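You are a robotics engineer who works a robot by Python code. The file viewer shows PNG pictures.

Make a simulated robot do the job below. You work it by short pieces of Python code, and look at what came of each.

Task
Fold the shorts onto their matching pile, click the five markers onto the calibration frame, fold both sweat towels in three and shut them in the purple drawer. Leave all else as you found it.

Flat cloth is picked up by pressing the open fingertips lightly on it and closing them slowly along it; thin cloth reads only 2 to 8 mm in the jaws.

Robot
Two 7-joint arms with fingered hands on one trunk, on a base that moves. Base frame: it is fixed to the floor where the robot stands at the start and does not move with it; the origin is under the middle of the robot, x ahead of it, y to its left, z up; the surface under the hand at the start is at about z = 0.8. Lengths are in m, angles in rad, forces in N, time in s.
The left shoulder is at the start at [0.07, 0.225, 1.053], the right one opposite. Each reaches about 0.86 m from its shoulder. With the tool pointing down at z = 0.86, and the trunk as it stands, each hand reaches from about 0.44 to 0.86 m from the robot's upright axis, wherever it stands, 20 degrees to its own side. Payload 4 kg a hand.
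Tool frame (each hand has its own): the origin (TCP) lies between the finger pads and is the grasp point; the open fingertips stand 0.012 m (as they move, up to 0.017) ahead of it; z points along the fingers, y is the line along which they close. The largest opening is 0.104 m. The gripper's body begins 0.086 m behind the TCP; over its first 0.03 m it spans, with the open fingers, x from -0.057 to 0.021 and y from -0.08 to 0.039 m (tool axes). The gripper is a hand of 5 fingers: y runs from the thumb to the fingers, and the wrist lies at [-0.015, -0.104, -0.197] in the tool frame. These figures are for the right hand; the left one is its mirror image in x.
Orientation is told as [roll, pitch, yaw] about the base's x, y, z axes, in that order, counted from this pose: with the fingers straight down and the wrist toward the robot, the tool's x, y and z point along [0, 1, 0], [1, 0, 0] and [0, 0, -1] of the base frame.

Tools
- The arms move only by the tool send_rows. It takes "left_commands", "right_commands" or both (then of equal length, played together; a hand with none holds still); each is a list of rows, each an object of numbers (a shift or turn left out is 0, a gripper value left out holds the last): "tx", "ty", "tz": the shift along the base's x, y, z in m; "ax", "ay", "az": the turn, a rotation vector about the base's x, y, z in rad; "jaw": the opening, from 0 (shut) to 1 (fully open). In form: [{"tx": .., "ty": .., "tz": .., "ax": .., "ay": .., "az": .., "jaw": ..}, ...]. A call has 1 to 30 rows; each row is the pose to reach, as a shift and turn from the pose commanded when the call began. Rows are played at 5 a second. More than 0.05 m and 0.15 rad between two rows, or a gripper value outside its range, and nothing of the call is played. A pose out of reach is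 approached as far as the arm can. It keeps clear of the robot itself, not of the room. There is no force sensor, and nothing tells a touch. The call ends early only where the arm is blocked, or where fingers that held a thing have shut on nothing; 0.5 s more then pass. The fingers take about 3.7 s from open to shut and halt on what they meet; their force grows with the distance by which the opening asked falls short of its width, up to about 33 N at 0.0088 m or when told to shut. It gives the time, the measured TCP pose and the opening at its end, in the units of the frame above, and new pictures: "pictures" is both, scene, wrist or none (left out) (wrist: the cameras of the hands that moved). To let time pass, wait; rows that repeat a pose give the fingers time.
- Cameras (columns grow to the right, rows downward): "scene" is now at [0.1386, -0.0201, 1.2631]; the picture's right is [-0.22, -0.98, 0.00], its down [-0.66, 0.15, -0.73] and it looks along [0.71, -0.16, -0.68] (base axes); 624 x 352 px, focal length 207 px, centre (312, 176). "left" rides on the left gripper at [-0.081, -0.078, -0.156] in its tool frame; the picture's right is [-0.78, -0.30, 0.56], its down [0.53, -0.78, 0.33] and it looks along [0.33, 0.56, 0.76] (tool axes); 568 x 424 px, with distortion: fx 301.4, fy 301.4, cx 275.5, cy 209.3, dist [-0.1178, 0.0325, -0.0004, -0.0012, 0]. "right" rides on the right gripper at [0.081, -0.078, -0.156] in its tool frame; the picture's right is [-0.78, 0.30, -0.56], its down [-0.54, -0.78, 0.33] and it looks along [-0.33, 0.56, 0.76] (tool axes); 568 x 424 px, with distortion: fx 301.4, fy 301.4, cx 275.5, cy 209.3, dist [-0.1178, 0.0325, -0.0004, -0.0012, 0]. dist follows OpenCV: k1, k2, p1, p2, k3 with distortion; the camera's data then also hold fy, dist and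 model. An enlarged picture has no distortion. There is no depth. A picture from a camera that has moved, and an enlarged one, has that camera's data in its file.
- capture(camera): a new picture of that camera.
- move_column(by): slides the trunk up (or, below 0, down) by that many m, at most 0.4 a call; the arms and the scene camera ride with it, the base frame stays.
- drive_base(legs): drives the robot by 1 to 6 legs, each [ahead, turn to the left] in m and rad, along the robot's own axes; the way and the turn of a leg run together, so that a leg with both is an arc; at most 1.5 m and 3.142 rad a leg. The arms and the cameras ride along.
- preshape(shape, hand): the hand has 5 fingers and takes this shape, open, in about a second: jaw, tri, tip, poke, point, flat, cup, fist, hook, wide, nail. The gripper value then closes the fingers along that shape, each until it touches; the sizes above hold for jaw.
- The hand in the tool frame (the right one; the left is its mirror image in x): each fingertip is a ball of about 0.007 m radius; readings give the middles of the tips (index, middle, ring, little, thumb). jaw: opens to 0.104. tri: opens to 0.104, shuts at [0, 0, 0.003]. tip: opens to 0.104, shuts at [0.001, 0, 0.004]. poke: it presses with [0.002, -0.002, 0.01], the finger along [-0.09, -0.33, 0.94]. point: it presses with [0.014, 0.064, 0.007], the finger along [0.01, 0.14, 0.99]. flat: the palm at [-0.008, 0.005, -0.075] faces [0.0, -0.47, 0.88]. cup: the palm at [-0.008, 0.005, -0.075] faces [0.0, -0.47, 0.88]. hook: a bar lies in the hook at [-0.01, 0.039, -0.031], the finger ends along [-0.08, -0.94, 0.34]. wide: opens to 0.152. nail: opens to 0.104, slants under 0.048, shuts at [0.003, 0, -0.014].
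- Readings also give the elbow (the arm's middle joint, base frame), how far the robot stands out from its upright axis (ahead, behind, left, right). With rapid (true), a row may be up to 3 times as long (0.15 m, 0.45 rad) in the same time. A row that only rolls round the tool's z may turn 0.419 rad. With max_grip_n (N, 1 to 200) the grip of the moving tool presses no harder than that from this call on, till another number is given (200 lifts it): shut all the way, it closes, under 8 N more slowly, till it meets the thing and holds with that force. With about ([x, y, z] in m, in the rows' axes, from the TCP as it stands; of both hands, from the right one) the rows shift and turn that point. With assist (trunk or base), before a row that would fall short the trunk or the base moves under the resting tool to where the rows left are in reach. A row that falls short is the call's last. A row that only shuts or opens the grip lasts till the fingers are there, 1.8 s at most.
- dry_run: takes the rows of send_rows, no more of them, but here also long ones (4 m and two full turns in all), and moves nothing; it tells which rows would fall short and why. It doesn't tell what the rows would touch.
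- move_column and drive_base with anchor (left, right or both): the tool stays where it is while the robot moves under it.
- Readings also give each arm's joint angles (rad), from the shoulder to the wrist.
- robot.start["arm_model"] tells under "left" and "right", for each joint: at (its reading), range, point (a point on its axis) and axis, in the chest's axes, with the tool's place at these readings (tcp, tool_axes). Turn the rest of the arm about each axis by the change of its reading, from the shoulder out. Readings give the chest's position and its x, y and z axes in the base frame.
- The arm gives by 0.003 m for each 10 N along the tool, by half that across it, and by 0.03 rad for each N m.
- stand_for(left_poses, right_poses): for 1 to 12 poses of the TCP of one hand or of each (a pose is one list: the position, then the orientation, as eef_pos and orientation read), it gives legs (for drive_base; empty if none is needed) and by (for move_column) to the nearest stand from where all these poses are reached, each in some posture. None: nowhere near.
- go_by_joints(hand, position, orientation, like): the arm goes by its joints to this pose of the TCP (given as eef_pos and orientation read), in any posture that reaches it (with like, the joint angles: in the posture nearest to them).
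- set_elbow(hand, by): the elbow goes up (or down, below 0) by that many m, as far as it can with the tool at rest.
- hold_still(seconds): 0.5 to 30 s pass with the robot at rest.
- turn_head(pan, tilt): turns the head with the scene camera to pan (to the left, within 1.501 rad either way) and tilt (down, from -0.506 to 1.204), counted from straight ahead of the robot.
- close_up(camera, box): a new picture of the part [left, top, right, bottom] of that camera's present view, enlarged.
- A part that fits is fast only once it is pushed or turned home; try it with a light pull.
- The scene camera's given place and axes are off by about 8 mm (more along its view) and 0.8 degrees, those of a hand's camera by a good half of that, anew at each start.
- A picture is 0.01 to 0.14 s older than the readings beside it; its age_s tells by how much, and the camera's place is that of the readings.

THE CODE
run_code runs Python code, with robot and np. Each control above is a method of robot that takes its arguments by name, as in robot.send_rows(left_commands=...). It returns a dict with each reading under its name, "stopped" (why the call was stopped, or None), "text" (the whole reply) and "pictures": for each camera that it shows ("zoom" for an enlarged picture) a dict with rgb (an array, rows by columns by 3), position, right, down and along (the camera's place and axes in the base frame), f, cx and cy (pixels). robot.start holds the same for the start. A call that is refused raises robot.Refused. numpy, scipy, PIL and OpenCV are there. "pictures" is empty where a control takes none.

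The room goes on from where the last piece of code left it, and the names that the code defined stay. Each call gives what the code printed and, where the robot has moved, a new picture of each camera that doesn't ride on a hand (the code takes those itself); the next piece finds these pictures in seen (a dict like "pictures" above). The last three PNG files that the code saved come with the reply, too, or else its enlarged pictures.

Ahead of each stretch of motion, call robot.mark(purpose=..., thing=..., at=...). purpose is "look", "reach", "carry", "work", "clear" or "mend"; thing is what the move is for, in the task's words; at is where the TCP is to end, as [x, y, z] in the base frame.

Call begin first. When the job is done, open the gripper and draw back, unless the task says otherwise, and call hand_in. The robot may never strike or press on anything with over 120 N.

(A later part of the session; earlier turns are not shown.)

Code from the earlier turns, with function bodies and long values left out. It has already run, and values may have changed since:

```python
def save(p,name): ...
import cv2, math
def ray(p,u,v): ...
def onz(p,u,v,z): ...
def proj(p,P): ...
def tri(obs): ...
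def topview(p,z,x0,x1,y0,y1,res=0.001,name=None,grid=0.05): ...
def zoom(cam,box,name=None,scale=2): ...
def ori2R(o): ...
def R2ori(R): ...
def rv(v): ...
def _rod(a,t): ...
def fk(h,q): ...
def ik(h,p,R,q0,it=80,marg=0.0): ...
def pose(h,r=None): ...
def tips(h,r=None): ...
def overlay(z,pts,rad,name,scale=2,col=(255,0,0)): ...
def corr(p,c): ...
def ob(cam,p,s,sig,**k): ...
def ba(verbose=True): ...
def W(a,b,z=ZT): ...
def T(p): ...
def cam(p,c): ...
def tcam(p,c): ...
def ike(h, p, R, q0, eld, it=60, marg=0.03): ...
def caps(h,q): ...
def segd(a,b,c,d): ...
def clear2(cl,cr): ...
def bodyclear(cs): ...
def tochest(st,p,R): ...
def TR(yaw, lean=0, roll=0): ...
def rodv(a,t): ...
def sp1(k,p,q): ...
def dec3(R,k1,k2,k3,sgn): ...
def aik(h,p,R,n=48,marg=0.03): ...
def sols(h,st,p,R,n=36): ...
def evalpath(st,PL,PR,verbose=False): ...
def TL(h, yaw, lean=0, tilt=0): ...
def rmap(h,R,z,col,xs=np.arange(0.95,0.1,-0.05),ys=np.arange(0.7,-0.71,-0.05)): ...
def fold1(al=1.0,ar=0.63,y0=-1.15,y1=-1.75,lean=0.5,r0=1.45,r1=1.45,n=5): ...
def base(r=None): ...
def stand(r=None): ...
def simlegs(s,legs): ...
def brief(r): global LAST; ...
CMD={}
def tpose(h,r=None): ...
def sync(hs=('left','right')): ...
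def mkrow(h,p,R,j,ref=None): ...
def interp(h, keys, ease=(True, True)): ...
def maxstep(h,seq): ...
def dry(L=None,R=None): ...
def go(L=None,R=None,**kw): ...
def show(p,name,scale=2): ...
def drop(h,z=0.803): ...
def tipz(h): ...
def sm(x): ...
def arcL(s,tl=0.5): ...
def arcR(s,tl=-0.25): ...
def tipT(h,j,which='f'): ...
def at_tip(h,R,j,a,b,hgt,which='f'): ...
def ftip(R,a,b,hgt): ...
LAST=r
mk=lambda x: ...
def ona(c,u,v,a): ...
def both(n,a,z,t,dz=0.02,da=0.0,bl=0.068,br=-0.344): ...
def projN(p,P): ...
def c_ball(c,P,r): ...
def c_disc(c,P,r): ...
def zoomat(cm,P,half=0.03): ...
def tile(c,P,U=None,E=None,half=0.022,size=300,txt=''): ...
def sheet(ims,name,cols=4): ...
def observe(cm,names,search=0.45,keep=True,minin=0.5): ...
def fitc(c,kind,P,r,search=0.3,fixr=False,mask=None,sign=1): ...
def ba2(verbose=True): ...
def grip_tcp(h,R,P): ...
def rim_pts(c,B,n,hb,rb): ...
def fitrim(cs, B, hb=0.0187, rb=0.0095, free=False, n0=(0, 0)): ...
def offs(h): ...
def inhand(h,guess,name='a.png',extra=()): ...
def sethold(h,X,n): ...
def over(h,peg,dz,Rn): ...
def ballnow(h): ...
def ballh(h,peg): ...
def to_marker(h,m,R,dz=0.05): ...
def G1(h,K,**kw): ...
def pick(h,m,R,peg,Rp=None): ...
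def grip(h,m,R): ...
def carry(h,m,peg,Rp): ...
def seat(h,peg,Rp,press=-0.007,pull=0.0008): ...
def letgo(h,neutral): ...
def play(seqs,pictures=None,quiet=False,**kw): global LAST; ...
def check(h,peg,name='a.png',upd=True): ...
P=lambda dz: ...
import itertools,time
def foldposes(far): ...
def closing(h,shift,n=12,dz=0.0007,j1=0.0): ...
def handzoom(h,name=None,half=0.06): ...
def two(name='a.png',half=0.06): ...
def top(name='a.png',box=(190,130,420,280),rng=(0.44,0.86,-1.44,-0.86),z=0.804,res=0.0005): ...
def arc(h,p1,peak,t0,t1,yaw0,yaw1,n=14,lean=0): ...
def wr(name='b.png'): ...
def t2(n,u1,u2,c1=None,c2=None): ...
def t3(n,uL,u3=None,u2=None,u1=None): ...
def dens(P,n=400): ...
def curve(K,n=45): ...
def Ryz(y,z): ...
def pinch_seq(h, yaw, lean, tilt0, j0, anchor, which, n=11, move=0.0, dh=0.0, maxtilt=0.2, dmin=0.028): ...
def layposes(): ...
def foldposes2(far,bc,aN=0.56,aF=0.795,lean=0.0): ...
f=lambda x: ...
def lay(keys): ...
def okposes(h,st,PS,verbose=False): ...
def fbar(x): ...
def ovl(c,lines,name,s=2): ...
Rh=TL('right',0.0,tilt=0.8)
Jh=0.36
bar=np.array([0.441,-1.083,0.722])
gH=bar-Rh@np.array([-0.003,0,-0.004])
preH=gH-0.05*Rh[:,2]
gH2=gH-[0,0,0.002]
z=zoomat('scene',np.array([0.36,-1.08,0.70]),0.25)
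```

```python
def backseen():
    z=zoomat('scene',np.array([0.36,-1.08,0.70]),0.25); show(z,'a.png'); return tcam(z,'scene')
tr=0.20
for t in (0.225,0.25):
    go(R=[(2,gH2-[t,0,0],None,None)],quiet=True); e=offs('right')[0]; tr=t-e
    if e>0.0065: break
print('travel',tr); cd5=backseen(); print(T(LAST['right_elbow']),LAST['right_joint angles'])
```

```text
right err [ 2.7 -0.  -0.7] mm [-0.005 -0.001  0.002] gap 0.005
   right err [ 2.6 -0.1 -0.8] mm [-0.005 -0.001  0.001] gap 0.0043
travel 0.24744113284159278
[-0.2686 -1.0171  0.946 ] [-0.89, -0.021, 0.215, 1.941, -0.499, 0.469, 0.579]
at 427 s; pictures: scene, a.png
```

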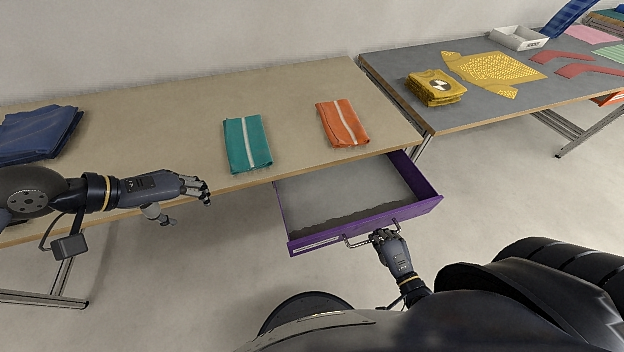

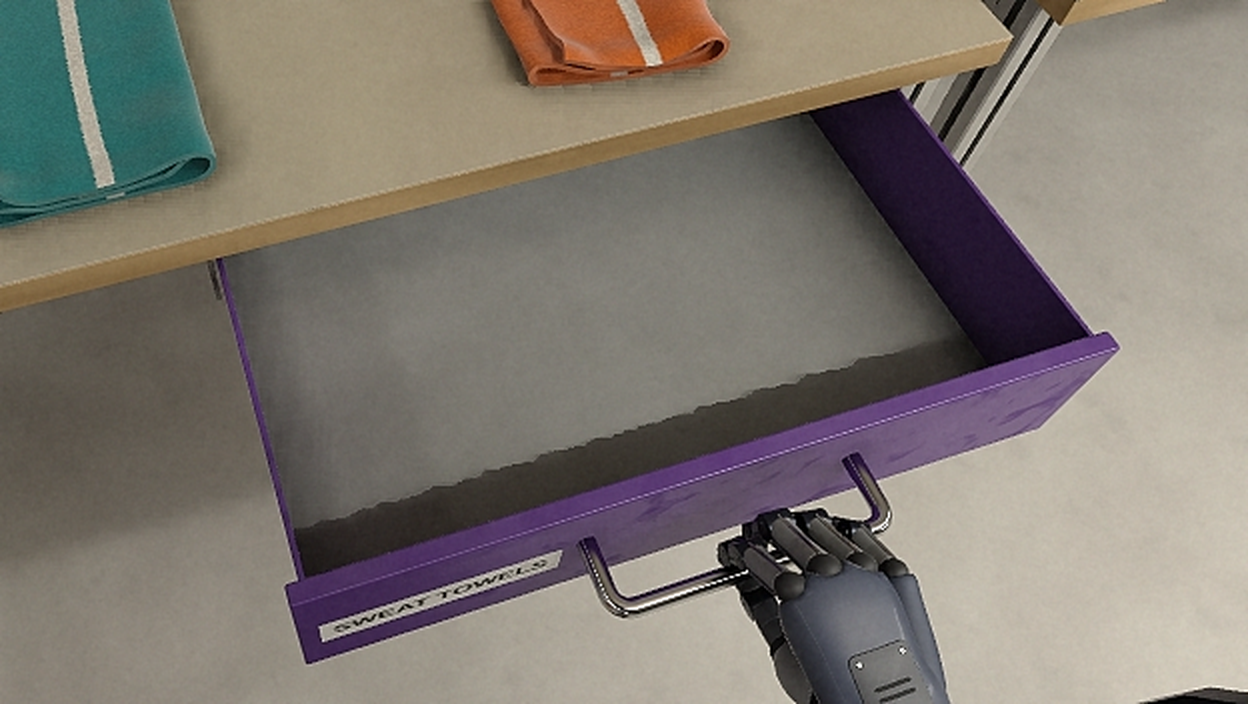

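```python
for t in (0.267,0.284,0.30):
    go(R=[(2,gH2-[t,0,0],None,None)],quiet=True); e=offs('right')[0]; tr=t-e
    if e>0.005: break
print('travel',tr); cd5=backseen(); print(T(LAST['right_elbow']),LAST['right_joint angles'])
```

```text
right err [ 2.7 -0.1 -0.8] mm [-0.003 -0.001  0.002] gap 0.0043
   right err [ 2.9 -0.4 -0.9] mm [-0.003 -0.001 -0.001] gap 0.0032
   right err [ 2.6  0.2 -1.3] mm [-0.007 -0.001  0.002] gap 0.004
travel 0.297434033096973
[-0.2944 -1.0209  0.978 ] [-1.016, -0.007, 0.211, 1.929, -0.346, 0.583, 0.442]
at 429 s; pictures: scene, a.png
```

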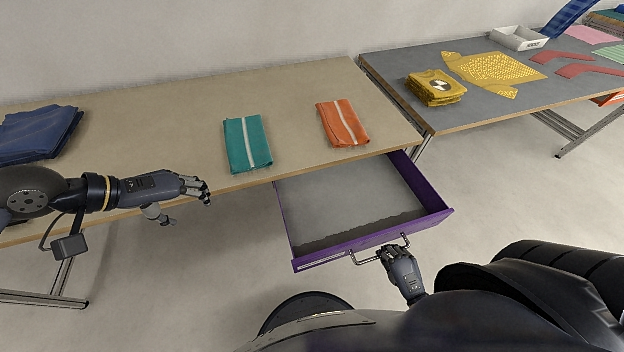

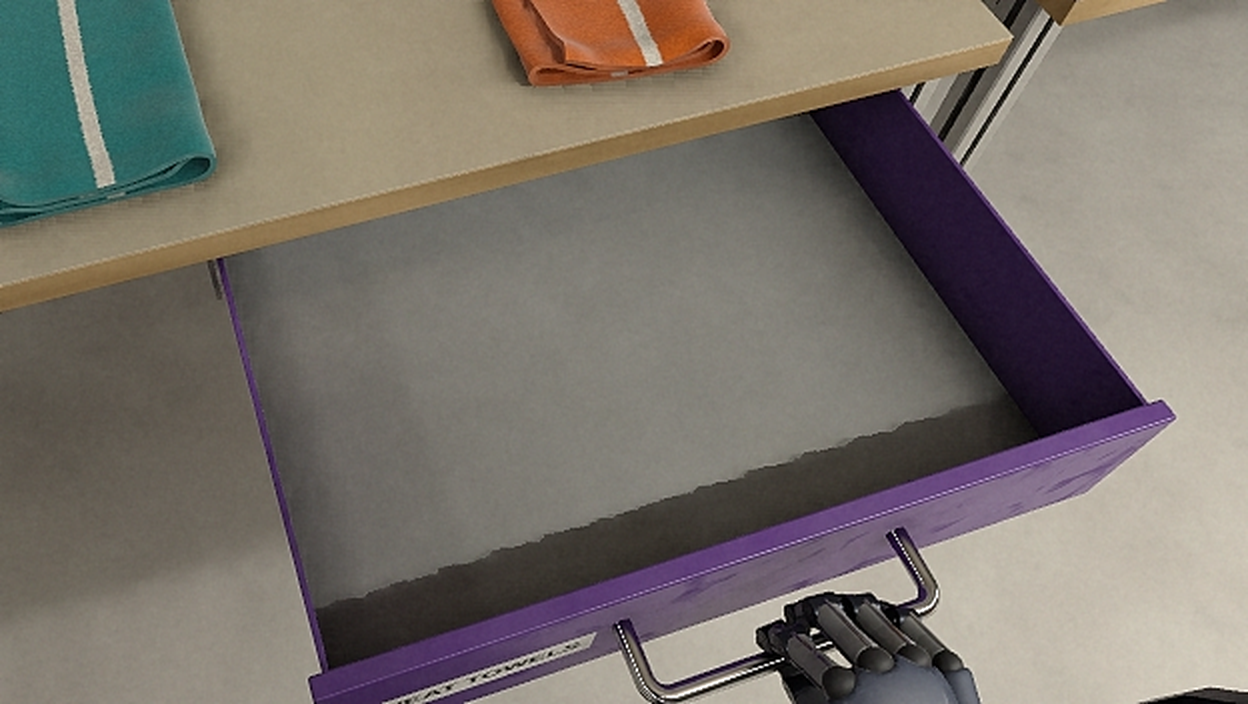

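```python
for t in (0.313,0.326,0.339,0.352):
    go(R=[(2,gH2-[t,0,0],None,None)],quiet=True); e=offs('right')[0]; tr=t-e
    if e>0.005: break
print('travel',tr)
z=zoomat('scene',np.array([0.32,-1.08,0.70]),0.29); show(z,'a.png'); cd5=tcam(z,'scene'); print(T(LAST['right_elbow']),LAST['right_joint angles'])
```

```text
right err [ 2.5 -1.  -1.1] mm [-0.005 -0.001 -0.003] gap 0.0029
   right err [ 2.7  1.1 -1.6] mm [-0.007 -0.001  0.002] gap 0.0036
   right err [ 2.5  0.9 -1.6] mm [-0.006 -0.001  0.001] gap 0.0036
   right err [ 2.5  0.9 -1.5] mm [-0.007  0.001  0.002] gap 0.0032
travel 0.34945645030983286
[-0.3141 -1.0202  1.01  ] [-1.129, -0.003, 0.213, 1.895, -0.257, 0.716, 0.361]
at 432 s; pictures: scene, a.png
```

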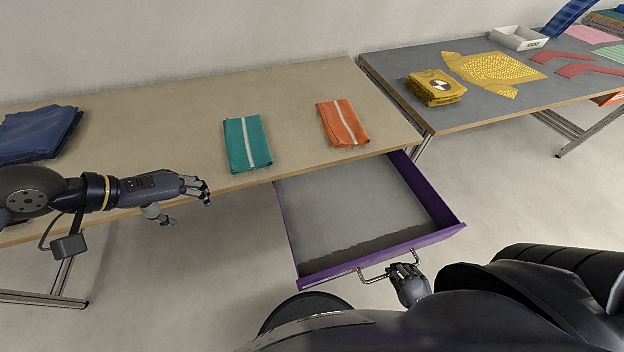

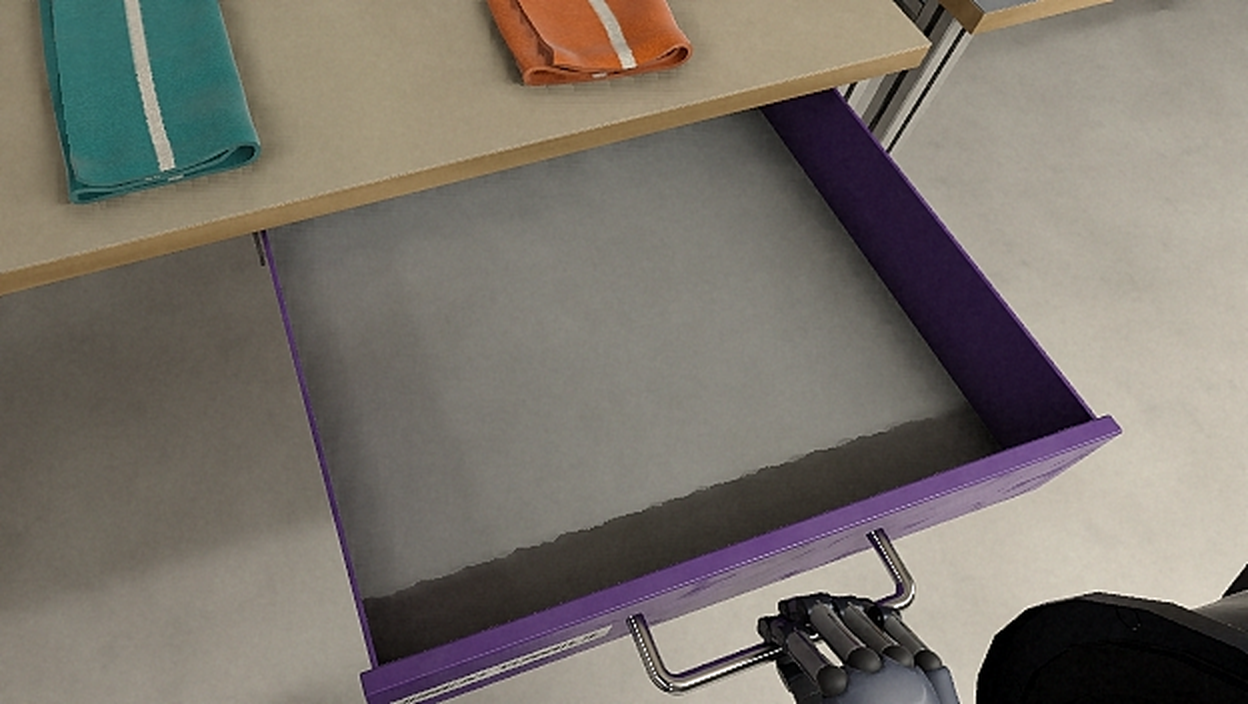

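```python
def onb(c,u,v,b):
    o,d=ray(c,u,v); return o+d*(b-o[1])/d[1]
aF=0.4866-tr
print('front top L',ona(cd5,365/2,703/2,aF),'R',ona(cd5,1121/2,431/2,aF))
for z in (0.767,):
    print('front inner top',onz(cd5,1108/2,415/2,z),onz(cd5,362/2,673/2,z))
for z in (0.755,0.762): print(z,'side R',onz(cd5,835/2,90/2,z),onz(cd5,1095/2,418/2,z),'side L',onz(cd5,265/2,233/2,z),onz(cd5,375/2,665/2,z))
for b in (-1.342,-1.348): print(b,'floor',onb(cd5,762/2,108/2,b),onb(cd5,1000/2,447/2,b))
print('back visible to',onz(cd5,550/2,157/2,0.668))
for n,u in dict(oL=(525,86),oR=(688,66),tL=(72,204),tR=(255,164)).items(): print(n,onz(cd5,u[0]/2,u[1]/2,0.802))
```

```text
front top L [ 0.1371 -0.8166  0.739 ] R [ 0.1371 -1.3555  0.7627]
front inner top [ 0.1487 -1.3516  0.767 ] [ 0.1484 -0.8195  0.767 ]
0.755 side R [ 0.4828 -1.3507  0.755 ] [ 0.1518 -1.3518  0.755 ] side L [ 0.4826 -0.8285  0.755 ] [ 0.1524 -0.8279  0.755 ]
0.762 side R [ 0.4777 -1.3447  0.762 ] [ 0.1505 -1.3458  0.762 ] side L [ 0.4775 -0.8284  0.762 ] [ 0.1511 -0.8279  0.762 ]
-1.342 floor [ 0.5473 -1.342   0.6669] [ 0.1712 -1.342   0.6632]
-1.348 floor [ 0.5532 -1.348   0.6588] [ 0.1728 -1.348   0.6551]
back visible to [ 0.5513 -1.1114  0.668 ]
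oL [ 0.5304 -1.0652  0.802 ]
oR [ 0.5107 -1.2059  0.802 ]
tL [ 0.5184 -0.6948  0.802 ]
tR [ 0.5153 -0.834   0.802 ]
at 432 s; pictures: none, as the robot has not moved
```

```python
for t in (0.362,0.372,0.382):
    go(R=[(2,gH2-[t,0,0],None,None)],quiet=True); e=offs('right')[0]; tr=t-e
    if e>0.005: break
print('travel',tr)
z=zoomat('scene',np.array([0.32,-1.08,0.70]),0.29); show(z,'a.png'); cd5=tcam(z,'scene'); print(T(LAST['right_elbow']),LAST['right_joint angles'])
z=zoomat('scene',np.array([0.62,-1.14,0.81]),0.16); co6=tcam(z,'scene'); topview(co6,0.812,0.44,0.86,-1.30,-1.0,0.0005,'b.png');
```

```text
right err [ 2.4 -0.7 -1.4] mm [-0.005  0.001  0.001] gap 0.0025
   right err [ 2.5 -0.7 -1.5] mm [-0.005 -0.001  0.001] gap 0.0018
   right err [ 2.5  0.4 -2.3] mm [-0.006 -0.001  0.001] gap 0.0014
travel 0.3794780500234566
[-0.315  -0.9845  1.017 ] [-1.15, -0.119, 0.316, 1.857, -0.419, 0.843, 0.494]
at 435 s; pictures: scene, a.png, b.png
```

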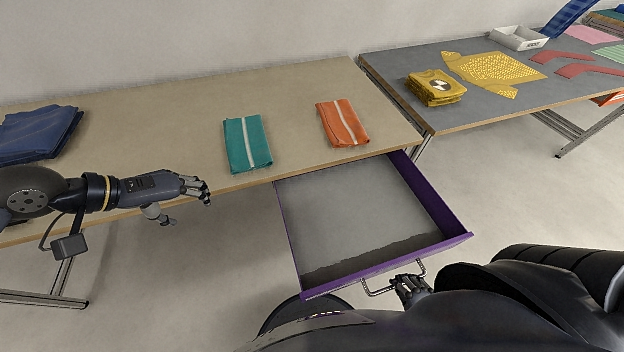

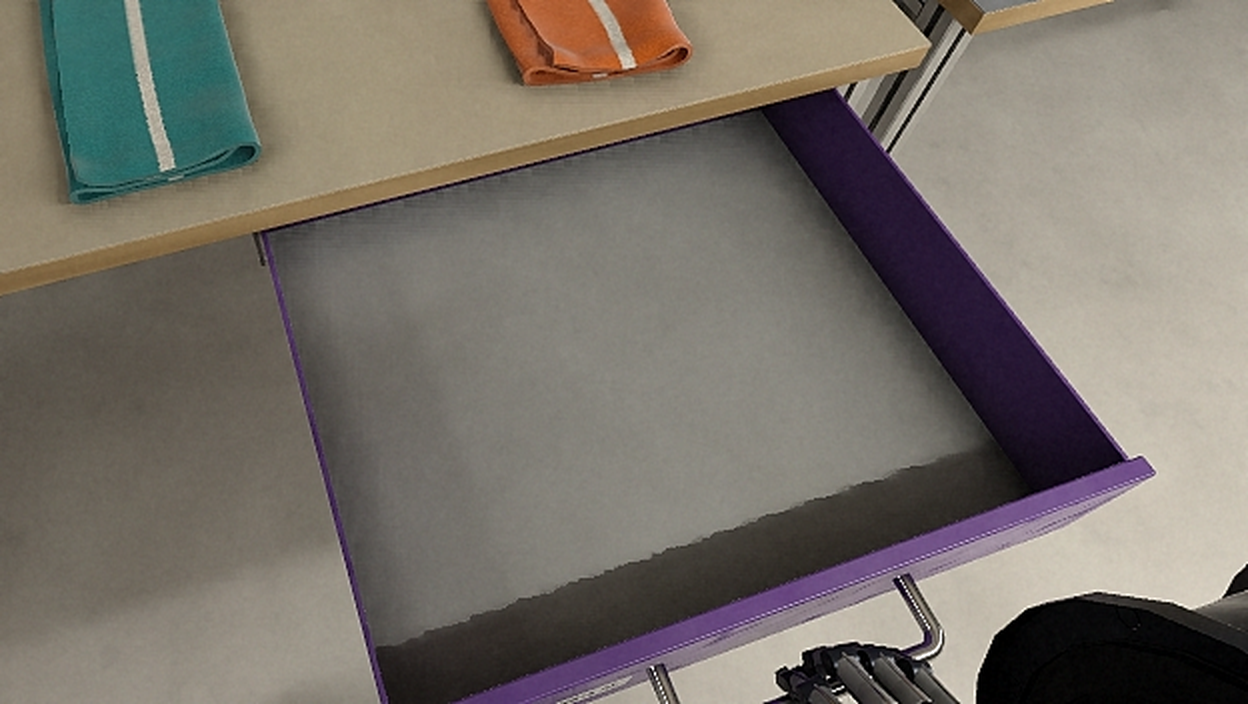

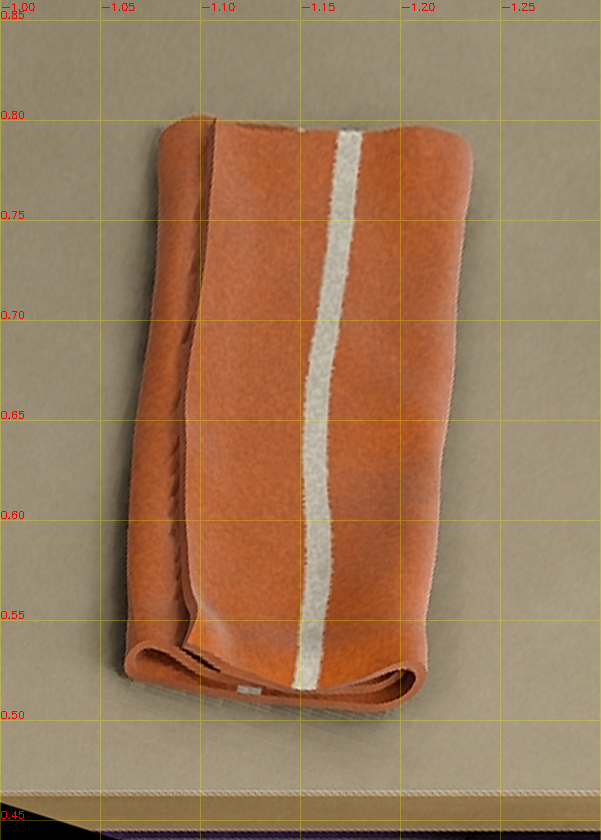

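```python
c0=tpose('right')[0]; print(c0)
robot.mark(purpose='clear',thing='purple drawer',at=W(0.05,-1.09,0.80).tolist())
go(R=[(1,CMD['right'][0]+[0.0025,0,0],None,0.05),(7,None,None,0.45),(3,c0+[-0.022,0,0.036],None,None),(3,np.array([0.05,-1.10,0.81]),None,0.55)],max_grip_n=200)
JS=0.6; yo=-0.08; Rs=TL('right',yo,tilt=-0.02)
fO=(0.574,-1.143)
pS=at_tip('right',Rs,JS,*fO,0.011,'f'); print(pS)
robot.mark(purpose='reach',thing='orange sweat towel',at=W(*pS).tolist())
go(R=[(5,[0.22,-1.14,0.84],TL('right',0,tilt=0.6),None),(7,pS+[-0.03,0,0.04],TL('right',yo,tilt=0.1),JS),(4,pS+[0,0,0.003],Rs,None)])
print(tipz('right')); show(handzoom('right',None,0.09),'a.png')
z=zoomat('scene',np.array([0.53,-1.14,0.81]),0.12); show(z,'b.png')
```

```text
[ 0.0644 -1.0796  0.7149]
right hand would fall short: row 10, 11, 12, 13, 14 (row 10: the arm would meet the robot's body; short by 0.011 m and 0.0 rad; another posture of the arm reaches the last pose; with assist the robot looks for a place from which the rows are in reach)
right fingertips at the last pose, as now bent (base frame): [[-0.187, -1.078, 0.812], [-0.193, -1.095, 0.812], [-0.195, -1.112, 0.814], [-0.202, -1.127, 0.827], [-0.195, -1.083, 0.807]]
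Traceback (most recent call last):
  File "code158", line 3, in <module>
    go(R=[(1,CMD['right'][0]+[0.0025,0,0],None,0.05),(7,None,None,0.45),(3,c0+[-0.022,0,0.036],None,None),(3,np.array([0.05,-1.10,0.81]),None,0.55)],max_grip_n=200)
    ~~^^^^^^^^^^^^^^^^^^^^^^^^^^^^^^^^^^^^^^^^^^^^^^^^^^^^^^^^^^^^^^^^^^^^^^^^^^^^^^^^^^^^^^^^^^^^^^^^^^^^^^^^^^^^^^^^^^^^^^^^^^^^^^^^^^^^^^^^^^^^^^^^^^^^^^^^^^^^^^
  File "code20", line 11, in go
    return play(s,**kw)
  File "code78", line 16, in play
    if 'every row is in reach' not in t: print(t); raise RuntimeError('not in reach; nothing of this part was played')
                                                   ^^^^^^^^^^^^^^^^^^^^^^^^^^^^^^^^^^^^^^^^^^^^^^^^^^^^^^^^^^^^^^^^^^^
RuntimeError: not in reach; nothing of this part was played
at 435 s; pictures: scene
```

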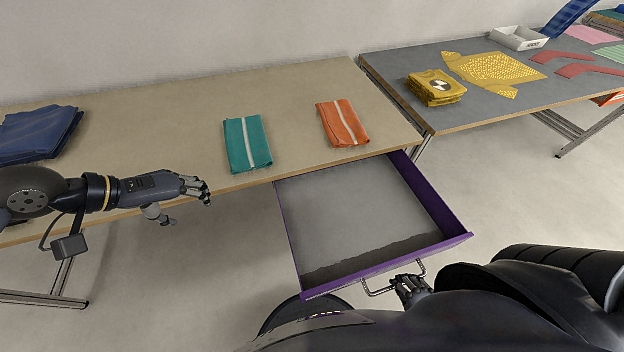

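```python
def dryK(K,h='right'):
    s=interp(h,K); step=max(1,math.ceil(len(s)/30)); s=s[step-1::step]
    t=robot.dry_run(**{h+'_commands':[{a:b for a,b in mkrow(h,*q).items() if a!='jaw'} for q in s]})['text']; return t.split('\n')[0][:230]
JS=0.6; yo=-0.08; Rs=TL('right',yo,tilt=-0.02); fO=(0.574,-1.143); pS=at_tip('right',Rs,JS,*fO,0.011,'f')
tail=[(5,[0.22,-1.15,0.84],TL('right',0.3,tilt=0.55),None),(7,pS+[-0.03,0,0.04],TL('right',yo,tilt=0.1),JS),(4,pS+[0,0,0.003],Rs,None)]
for yaw,t1,db in itertools.product((0.0,0.2,0.4),(0.8,0.6),(0,-0.015)):
    K=[(3,c0+[-0.012,db,0.036],TL('right',yaw,tilt=t1),None),(3,np.array([0.058,-1.11+db,0.81]),TL('right',yaw*1.5,tilt=t1-0.1),0.55)]+tail
    print(yaw,t1,db,dryK(K))
```

```text
0.0 0.8 0 right hand would fall short: row 2, 3, 4, 5, 6, 7, 8, 9, 17, 18, 19, 20, 21, 22 (row 2: the arm would meet the robot's body; short by 0.008 m and 0.0 rad; another posture of the arm reaches the last pose; with assist the robot loo
0.0 0.8 -0.015 right hand would fall short: row 2, 3, 4, 5, 6, 7, 8, 9, 17, 18, 19, 20, 21, 22 (row 2: the arm would meet the robot's body; short by 0.003 m and 0.0 rad; another posture of the arm reaches the last pose; with assist the robot loo
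0.0 0.6 0 right hand would fall short: row 1, 2, 3, 4, 5, 6, 7, 8, 9, 17, 18, 19, 20, 21, 22 (row 1: the arm would meet the robot's body; short by 0.003 m and 0.017 rad; another posture of the arm reaches the last pose; with assist the robo
0.0 0.6 -0.015 right hand would fall short: row 2, 3, 4, 5, 6, 7, 8, 9, 17, 18, 19, 20, 21, 22 (row 2: the arm would meet the robot's body; short by 0.014 m and 0.087 rad; another posture of the arm reaches the last pose; with assist the robot l
0.2 0.8 0 right hand would fall short: row 17, 18, 19, 20, 21, 22 (row 17: joint 5, 7 at its end (1 is at the shoulder); short by 0.01 m and 0.035 rad; another posture of the arm reaches the last pose; with assist the robot looks for a plac
0.2 0.8 -0.015 right hand would fall short: row 17, 18, 19, 20, 21, 22 (row 17: joint 5, 7 at its end (1 is at the shoulder); short by 0.01 m and 0.035 rad; another posture of the arm reaches the last pose; with assist the robot looks for a plac
0.2 0.6 0 right hand would fall short: row 2, 3, 4, 5, 6, 7, 8, 17, 18, 19, 20, 21, 22 (row 2: the arm would meet the robot's body; short by 0.008 m and 0.07 rad; another posture of the arm reaches the last pose; with assist the robot looks
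0.2 0.6 -0.015 right hand would fall short: row 17, 18, 19, 20, 21, 22 (row 17: joint 5, 7 at its end (1 is at the shoulder); short by 0.009 m and 0.035 rad; another posture of the arm reaches the last pose; with assist the robot looks for a pla
0.4 0.8 0 right hand would fall short: row 17, 18, 19, 20, 21, 22 (row 17: joint 5, 7 at its end (1 is at the shoulder); short by 0.012 m and 0.035 rad; another posture of the arm reaches the last pose; with assist the robot looks for a pla
0.4 0.8 -0.015 right hand would fall short: row 17, 18, 19, 20, 21, 22 (row 17: joint 5, 7 at its end (1 is at the shoulder); short by 0.012 m and 0.035 rad; another posture of the arm reaches the last pose; with assist the robot looks for a pla
0.4 0.6 0 right hand would fall short: row 17, 18, 19, 20, 21, 22 (row 17: joint 5, 7 at its end (1 is at the shoulder); short by 0.012 m and 0.035 rad; another posture of the arm reaches the last pose; with assist the robot looks for a pla
0.4 0.6 -0.015 right hand would fall short: row 17, 18, 19, 20, 21, 22 (row 17: joint 5, 7 at its end (1 is at the shoulder); short by 0.012 m and 0.035 rad; another posture of the arm reaches the last pose; with assist the robot looks for a pla
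at 435 s; pictures: scene
```

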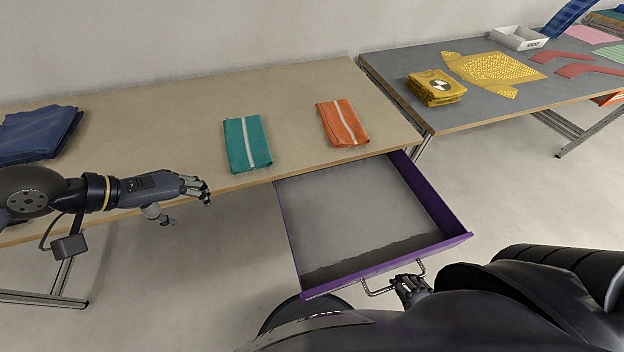

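```python
head=[(3,c0+[-0.012,-0.01,0.036],TL('right',0.25,tilt=0.8),None),(3,np.array([0.062,-1.115,0.81]),TL('right',0.3,tilt=0.75),0.55)]
for ym,bm,tm,y2 in itertools.product((-0.3,0.0,0.3,0.6),(-1.10,-1.18),(0.75,0.3),(-0.08,)):
    K=head+[(5,[0.22,bm,0.84],TL('right',ym,tilt=tm),None),(7,pS+[-0.03,0,0.04],TL('right',y2,tilt=0.1),JS),(4,pS+[0,0,0.003],Rs,None)]
    print(ym,bm,tm,dryK(K)[:150])
```

```text
-0.3 -1.1 0.75 every row is in reach
-0.3 -1.1 0.3 right hand would fall short: row 8, 9, 10, 11, 12, 13, 14, 15, 16, 17, 18, 19, 20, 21, 22 (row 8: the arm would meet the robot's body; short by 0.011 
-0.3 -1.18 0.75 every row is in reach
-0.3 -1.18 0.3 right hand would fall short: row 10, 11, 12, 13, 14, 15, 16, 17, 18, 19, 20, 21, 22 (row 10: joint 4 at its end (1 is at the shoulder); short by 0.018
0.0 -1.1 0.75 every row is in reach
0.0 -1.1 0.3 right hand would fall short: row 10, 11, 12, 13, 14, 15, 16, 17, 18, 19, 20, 21, 22 (row 10: joint 1, 4 at its end (1 is at the shoulder); short by 0.
0.0 -1.18 0.75 every row is in reach
0.0 -1.18 0.3 right hand would fall short: row 16, 17, 18, 19, 20, 21, 22 (row 16: joint 5, 7 at its end (1 is at the shoulder); short by 0.012 m and 0.017 rad; ano
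0.3 -1.1 0.75 every row is in reach
0.3 -1.1 0.3 right hand would fall short: row 17, 18, 19, 20, 21, 22 (row 17: joint 5, 7 at its end (1 is at the shoulder); short by 0.022 m and 0.035 rad; another
0.3 -1.18 0.75 right hand would fall short: row 21, 22 (row 21: joint 1, 2 at its end (1 is at the shoulder); short by 0.003 m and 0.0 rad; another posture of the ar
0.3 -1.18 0.3 right hand would fall short: row 17, 18, 19, 20, 21, 22 (row 17: joint 5, 7 at its end (1 is at the shoulder); short by 0.012 m and 0.017 rad; another
0.6 -1.1 0.75 right hand would fall short: row 18, 19, 20, 21, 22 (row 18: joint 5, 7 at its end (1 is at the shoulder); short by 0.021 m and 0.087 rad; another pos
0.6 -1.1 0.3 right hand would fall short: row 17, 18, 19, 20, 21, 22 (row 17: joint 5, 7 at its end (1 is at the shoulder); short by 0.006 m and 0.017 rad; another
0.6 -1.18 0.75 right hand would fall short: row 21, 22 (row 21: joint 1, 2 at its end (1 is at the shoulder); short by 0.003 m and 0.0 rad; another posture of the ar
0.6 -1.18 0.3 right hand would fall short: row 18, 19, 20, 21, 22 (row 18: joint 5, 7 at its end (1 is at the shoulder); short by 0.021 m and 0.07 rad; another post
at 435 s; pictures: scene
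```

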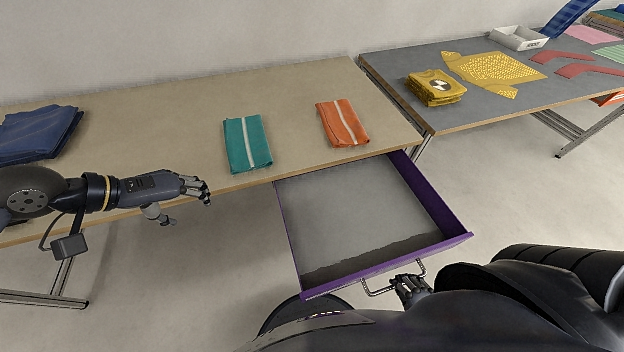

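```python
head=[(2,c0+[-0.014,-0.008,0.02],TL('right',0.2,tilt=0.82),0.5),(2,c0+[-0.014,-0.018,0.052],TL('right',0.3,tilt=0.8),0.55),(2,np.array([0.066,-1.115,0.815]),TL('right',0.3,tilt=0.78),None)]
K=head+[(5,[0.22,-1.12,0.84],TL('right',0.0,tilt=0.75),None),(7,pS+[-0.03,0,0.04],TL('right',yo,tilt=0.1),JS),(4,pS+[0,0,0.003],Rs,None)]
t=dryK(K); print(t); assert 'every row' in t
robot.mark(purpose='clear',thing='purple drawer',at=W(0.066,-1.115,0.815).tolist())
go(R=[(1,CMD['right'][0]+[0.0025,0,-0.001],None,0.05),(8,None,None,0.48)],max_grip_n=200,quiet=True)
robot.mark(purpose='reach',thing='orange sweat towel',at=W(*pS).tolist())
go(R=K)
print(tipz('right')); show(handzoom('right',None,0.09),'a.png')
z=zoomat('scene',np.array([0.53,-1.14,0.81]),0.12); show(z,'b.png')
```

```text
every row is in reach
   right err [-0.4  0.1 -0. ] mm [ 0.     0.001 -0.001] gap 0.0482
t 444.4 stop None base [-0.0848 -0.8027 -0.048 ] col 0.116
 left [ 0.3235 -0.6285  0.9401] ori [ 0.002 -0.101 -1.216] gap 0.0619 elbow [ 0.1  -0.27  1.14] q [ 1.12  1.36 -1.24  2.26  1.68 -0.83 -0.38]
 right [ 0.5354 -1.1371  0.826 ] ori [-0.002  0.023 -0.08 ] gap 0.0619 elbow [ 0.14 -1.24  0.97] q [ 0.66  0.66 -0.56  1.51  0.6  -1.23  0.45]
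right joints allow a turn about the tool's z of: [2.094, -1.745]
   right err [-0.3 -0.2  0.2] mm [-0.002  0.003  0.   ] gap 0.0619
[13.9 14.2 18.5 29.3 16.2]
at 444 s; pictures: scene, a.png, b.png
```

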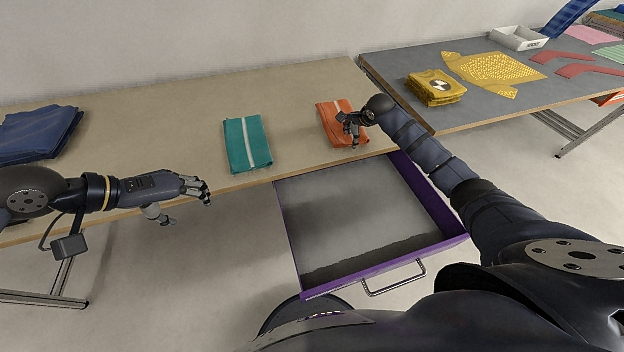

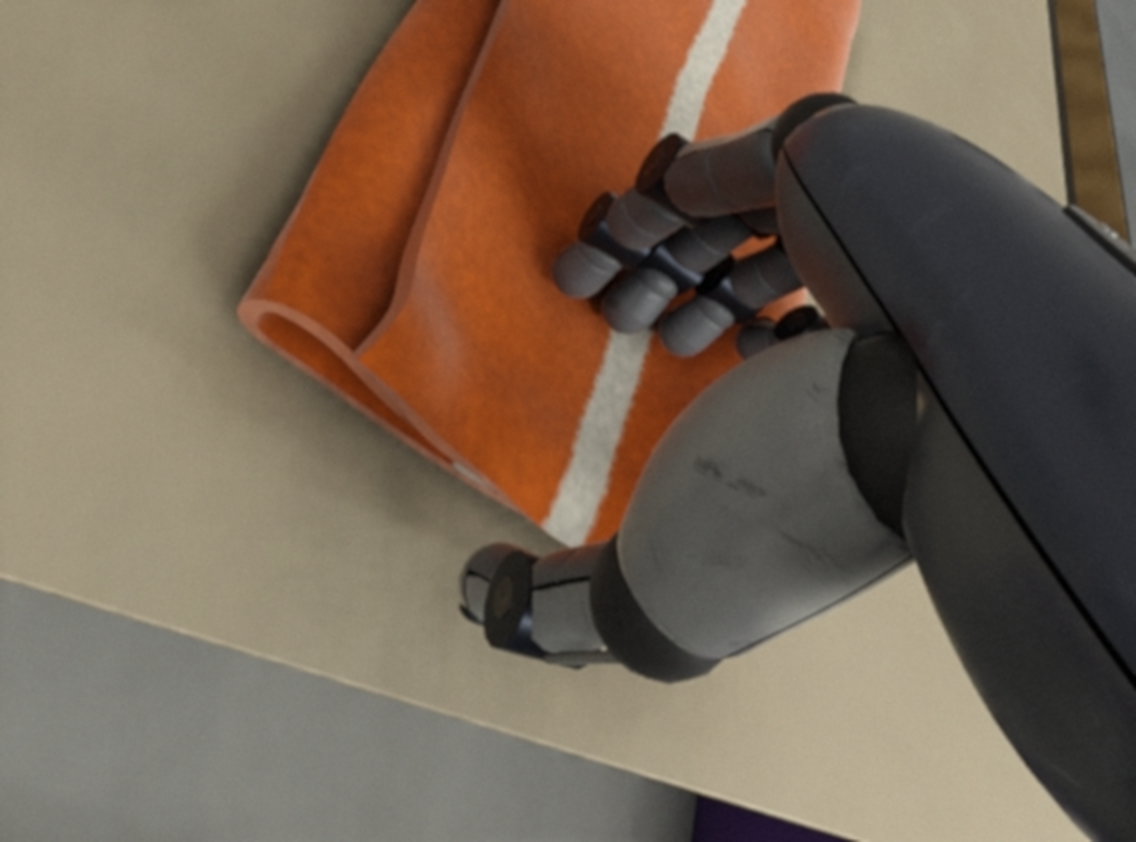

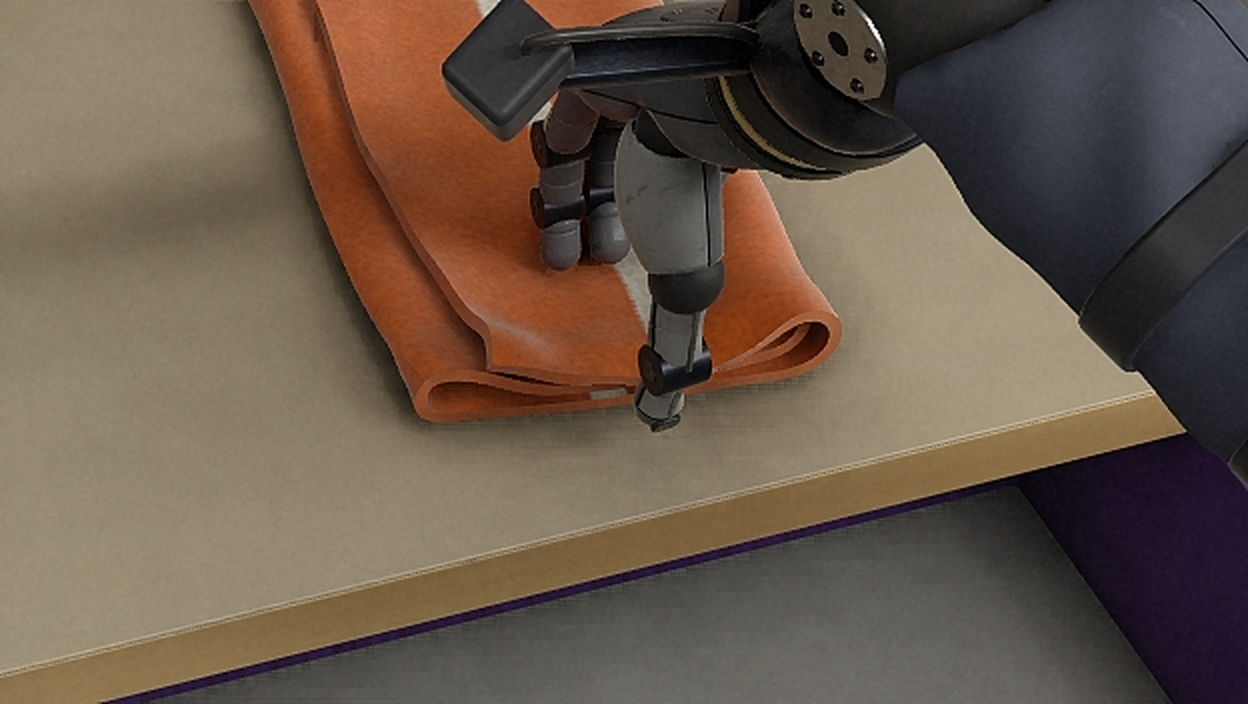

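```python
go(R=[(2,at_tip('right',Rs,JS,*fO,0.009,'f'),None,None)],quiet=True); print(tipz('right'))
```

```text
right err [-0.2 -0.3  1.3] mm [-0.    -0.001  0.   ] gap 0.0619
[10.2 10.4 14.8 25.4 12.1]
at 445 s; pictures: scene
```

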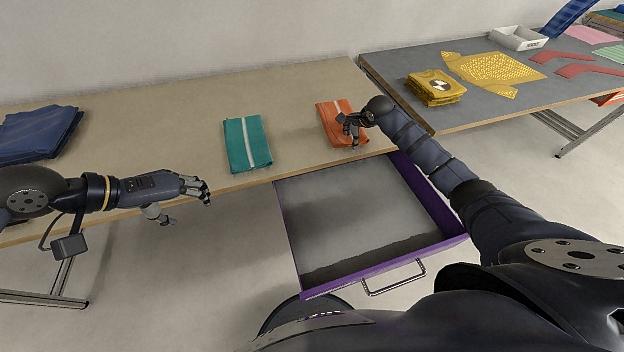

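```python
def slide_seq(h,f0,f1,hgt,yaw0,yaw1,t0,t1,n,j=JS,ease=True):
    out=[]
    for i in range(1,n+1):
        u=i/n; f=0.5*u+0.5*u*u*(3-2*u); R=TL(h,yaw0+(yaw1-yaw0)*f,tilt=t0+(t1-t0)*f); P=np.array(f0)+(np.array(f1)-f0)*f
        out.append((at_tip(h,R,j,P[0],P[1],hgt,'f'),R,j))
    return out
robot.mark(purpose='carry',thing='orange sweat towel',at=W(0.45,-1.135,0.80).tolist())
play({'right':slide_seq('right',fO,(0.535,-1.140),0.009,yo,yo,-0.02,0.08,5)},quiet=True); print(tipz('right'))
show(handzoom('right',None,0.09),'a.png')
z=zoomat('scene',np.array([0.56,-1.14,0.81]),0.17); show(z,'b.png')
```

```text
right err [0.3 0.1 1.5] mm [ 0.003 -0.004  0.002] gap 0.0637
[10.6 10.6 15.  25.7  4.5]
at 447 s; pictures: scene, a.png, b.png
```

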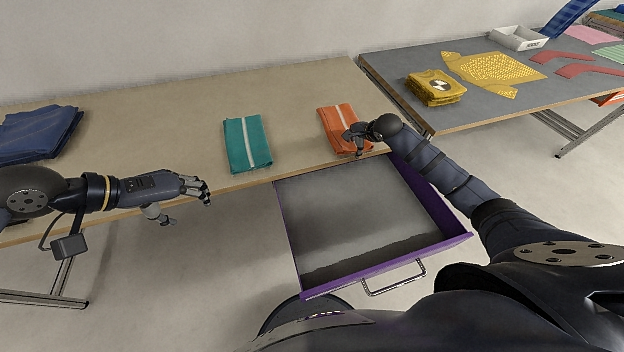

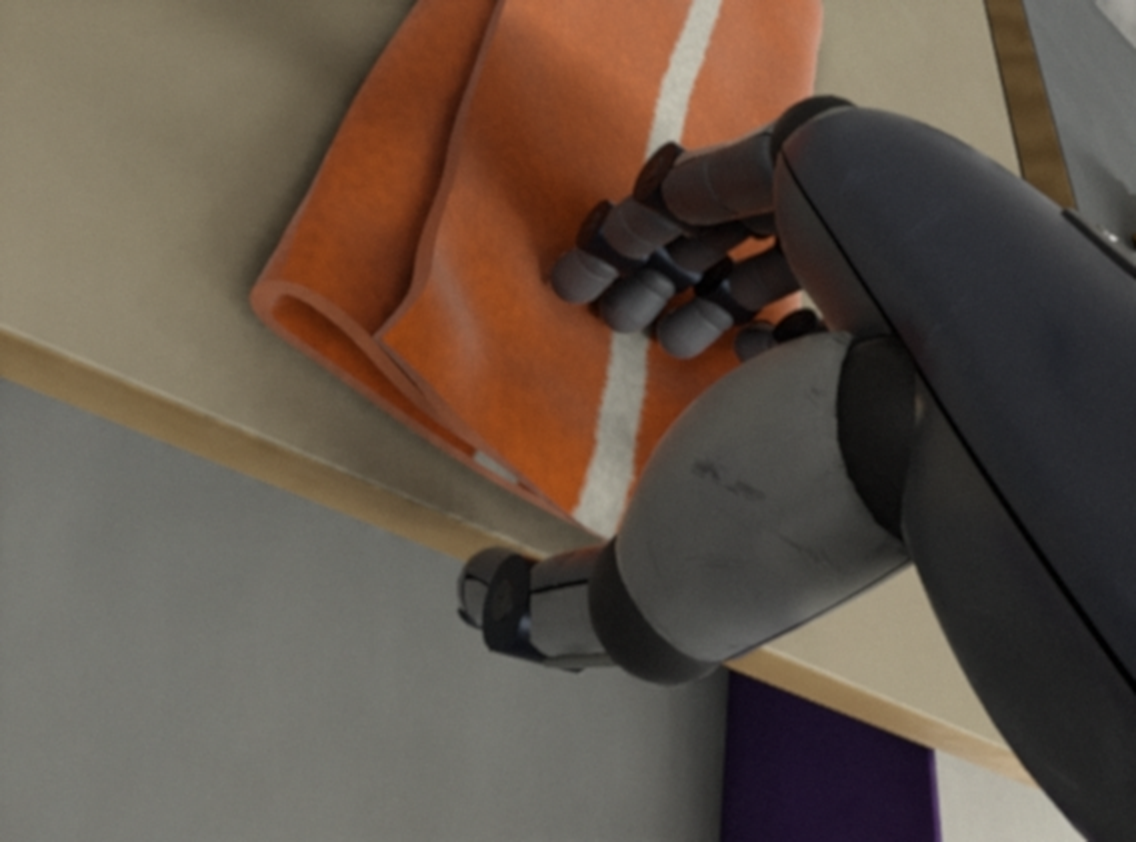

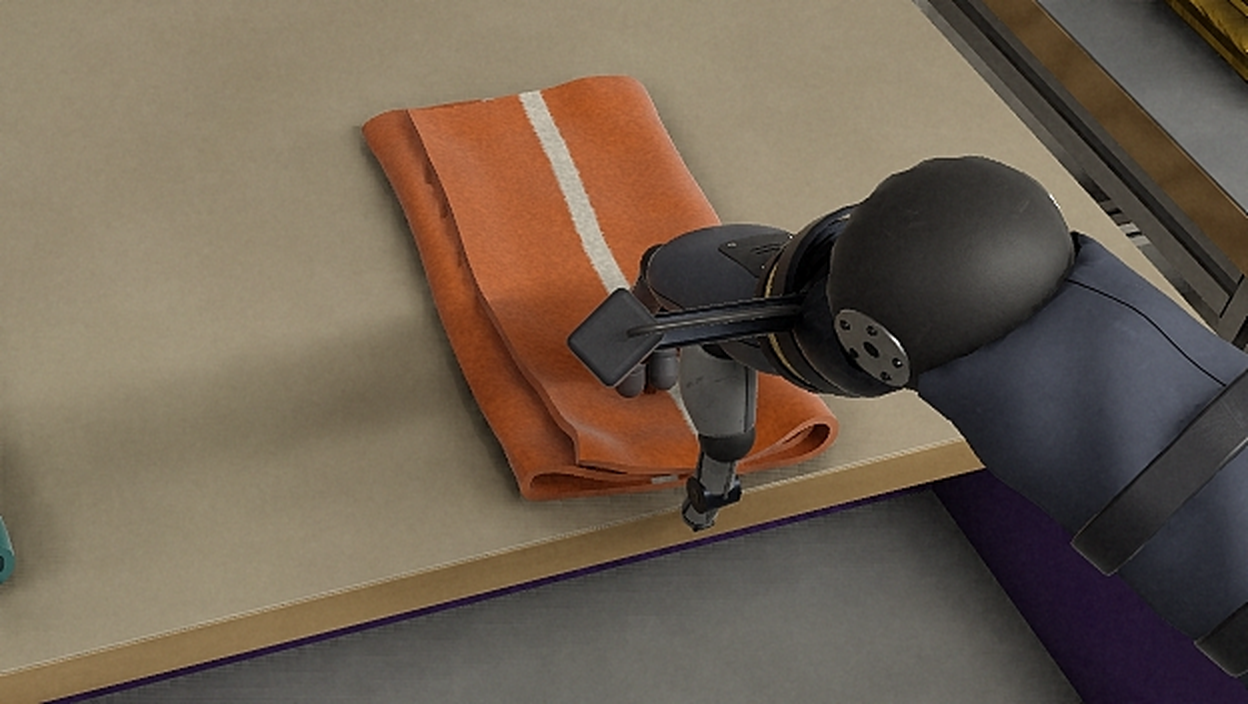

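```python
play({'right':slide_seq('right',(0.535,-1.140),(0.476,-1.136),0.009,yo,yo,0.08,0.75,8)},quiet=True); print(tipz('right'))
show(handzoom('right',None,0.09),'a.png')
z=zoomat('scene',np.array([0.50,-1.14,0.81]),0.17); show(z,'b.png'); print([np.round(T(t),4) for t in tips('right')])
```

```text
right err [-0.4  0.8  0.7] mm [ 0.002 -0.001 -0.003] gap 0.0644
[  9.8  10.2  13.3  21.7 -42.7]
[array([ 0.4765, -1.1266,  0.8168]), array([ 0.4756, -1.1437,  0.8172]), array([ 0.471 , -1.159 ,  0.8203]), array([ 0.463 , -1.1749,  0.8287]), array([ 0.4194, -1.1276,  0.7643])]
at 449 s; pictures: scene, a.png, b.png
```

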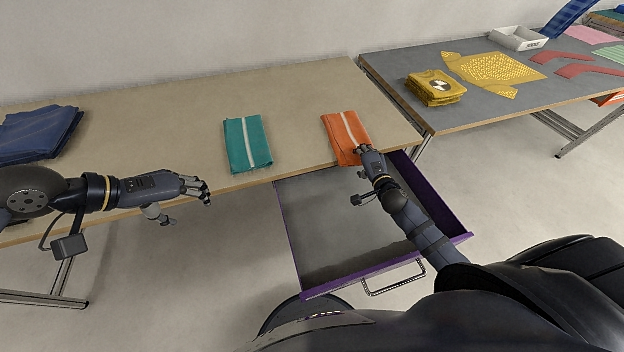

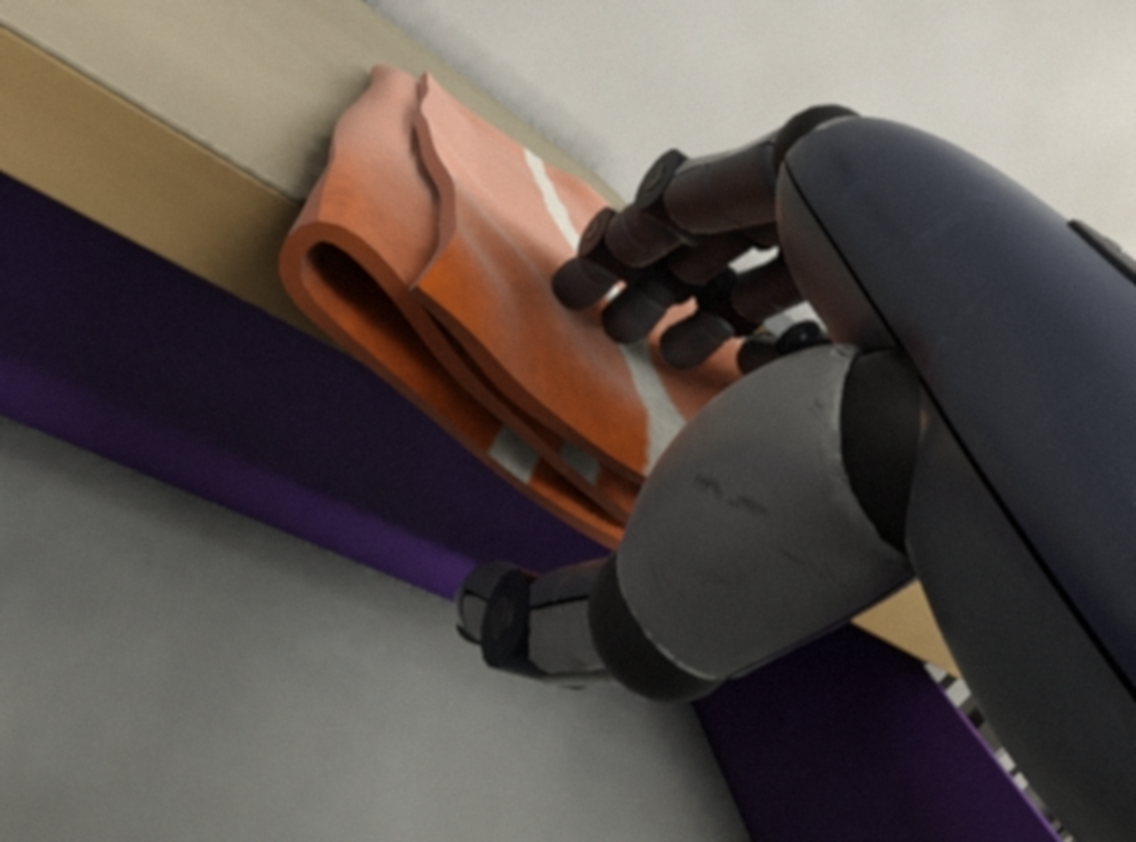

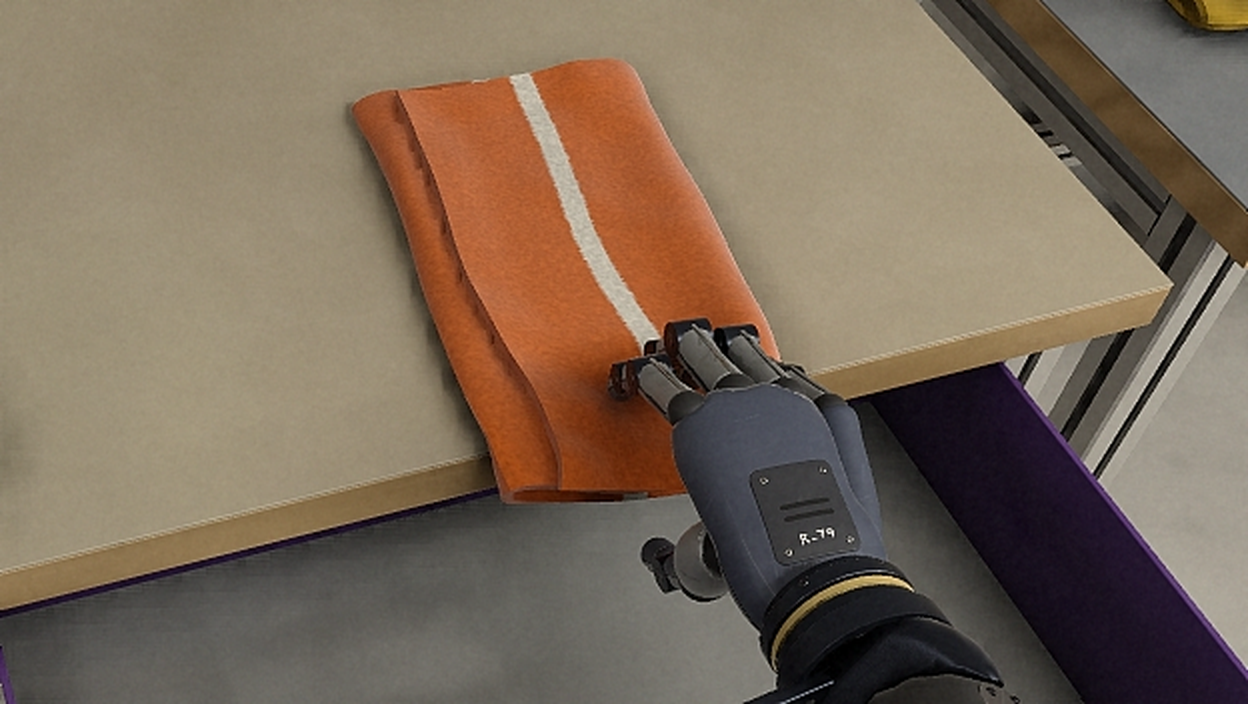

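```python
zr=handzoom('right',None,0.09); cr=tcam(zr,'right'); cs_=tcam(z,'scene')
print(tri([(cr,508/2,466/2),(cs_,634/2,497/2)]))
print(T(LAST['right_elbow']))
```

```text
(array([ 0.442 , -1.124 ,  0.7806]), [0.0018, 0.0018])
[-0.0728 -1.181   0.878 ]
at 449 s; pictures: 955_zoom.png
```

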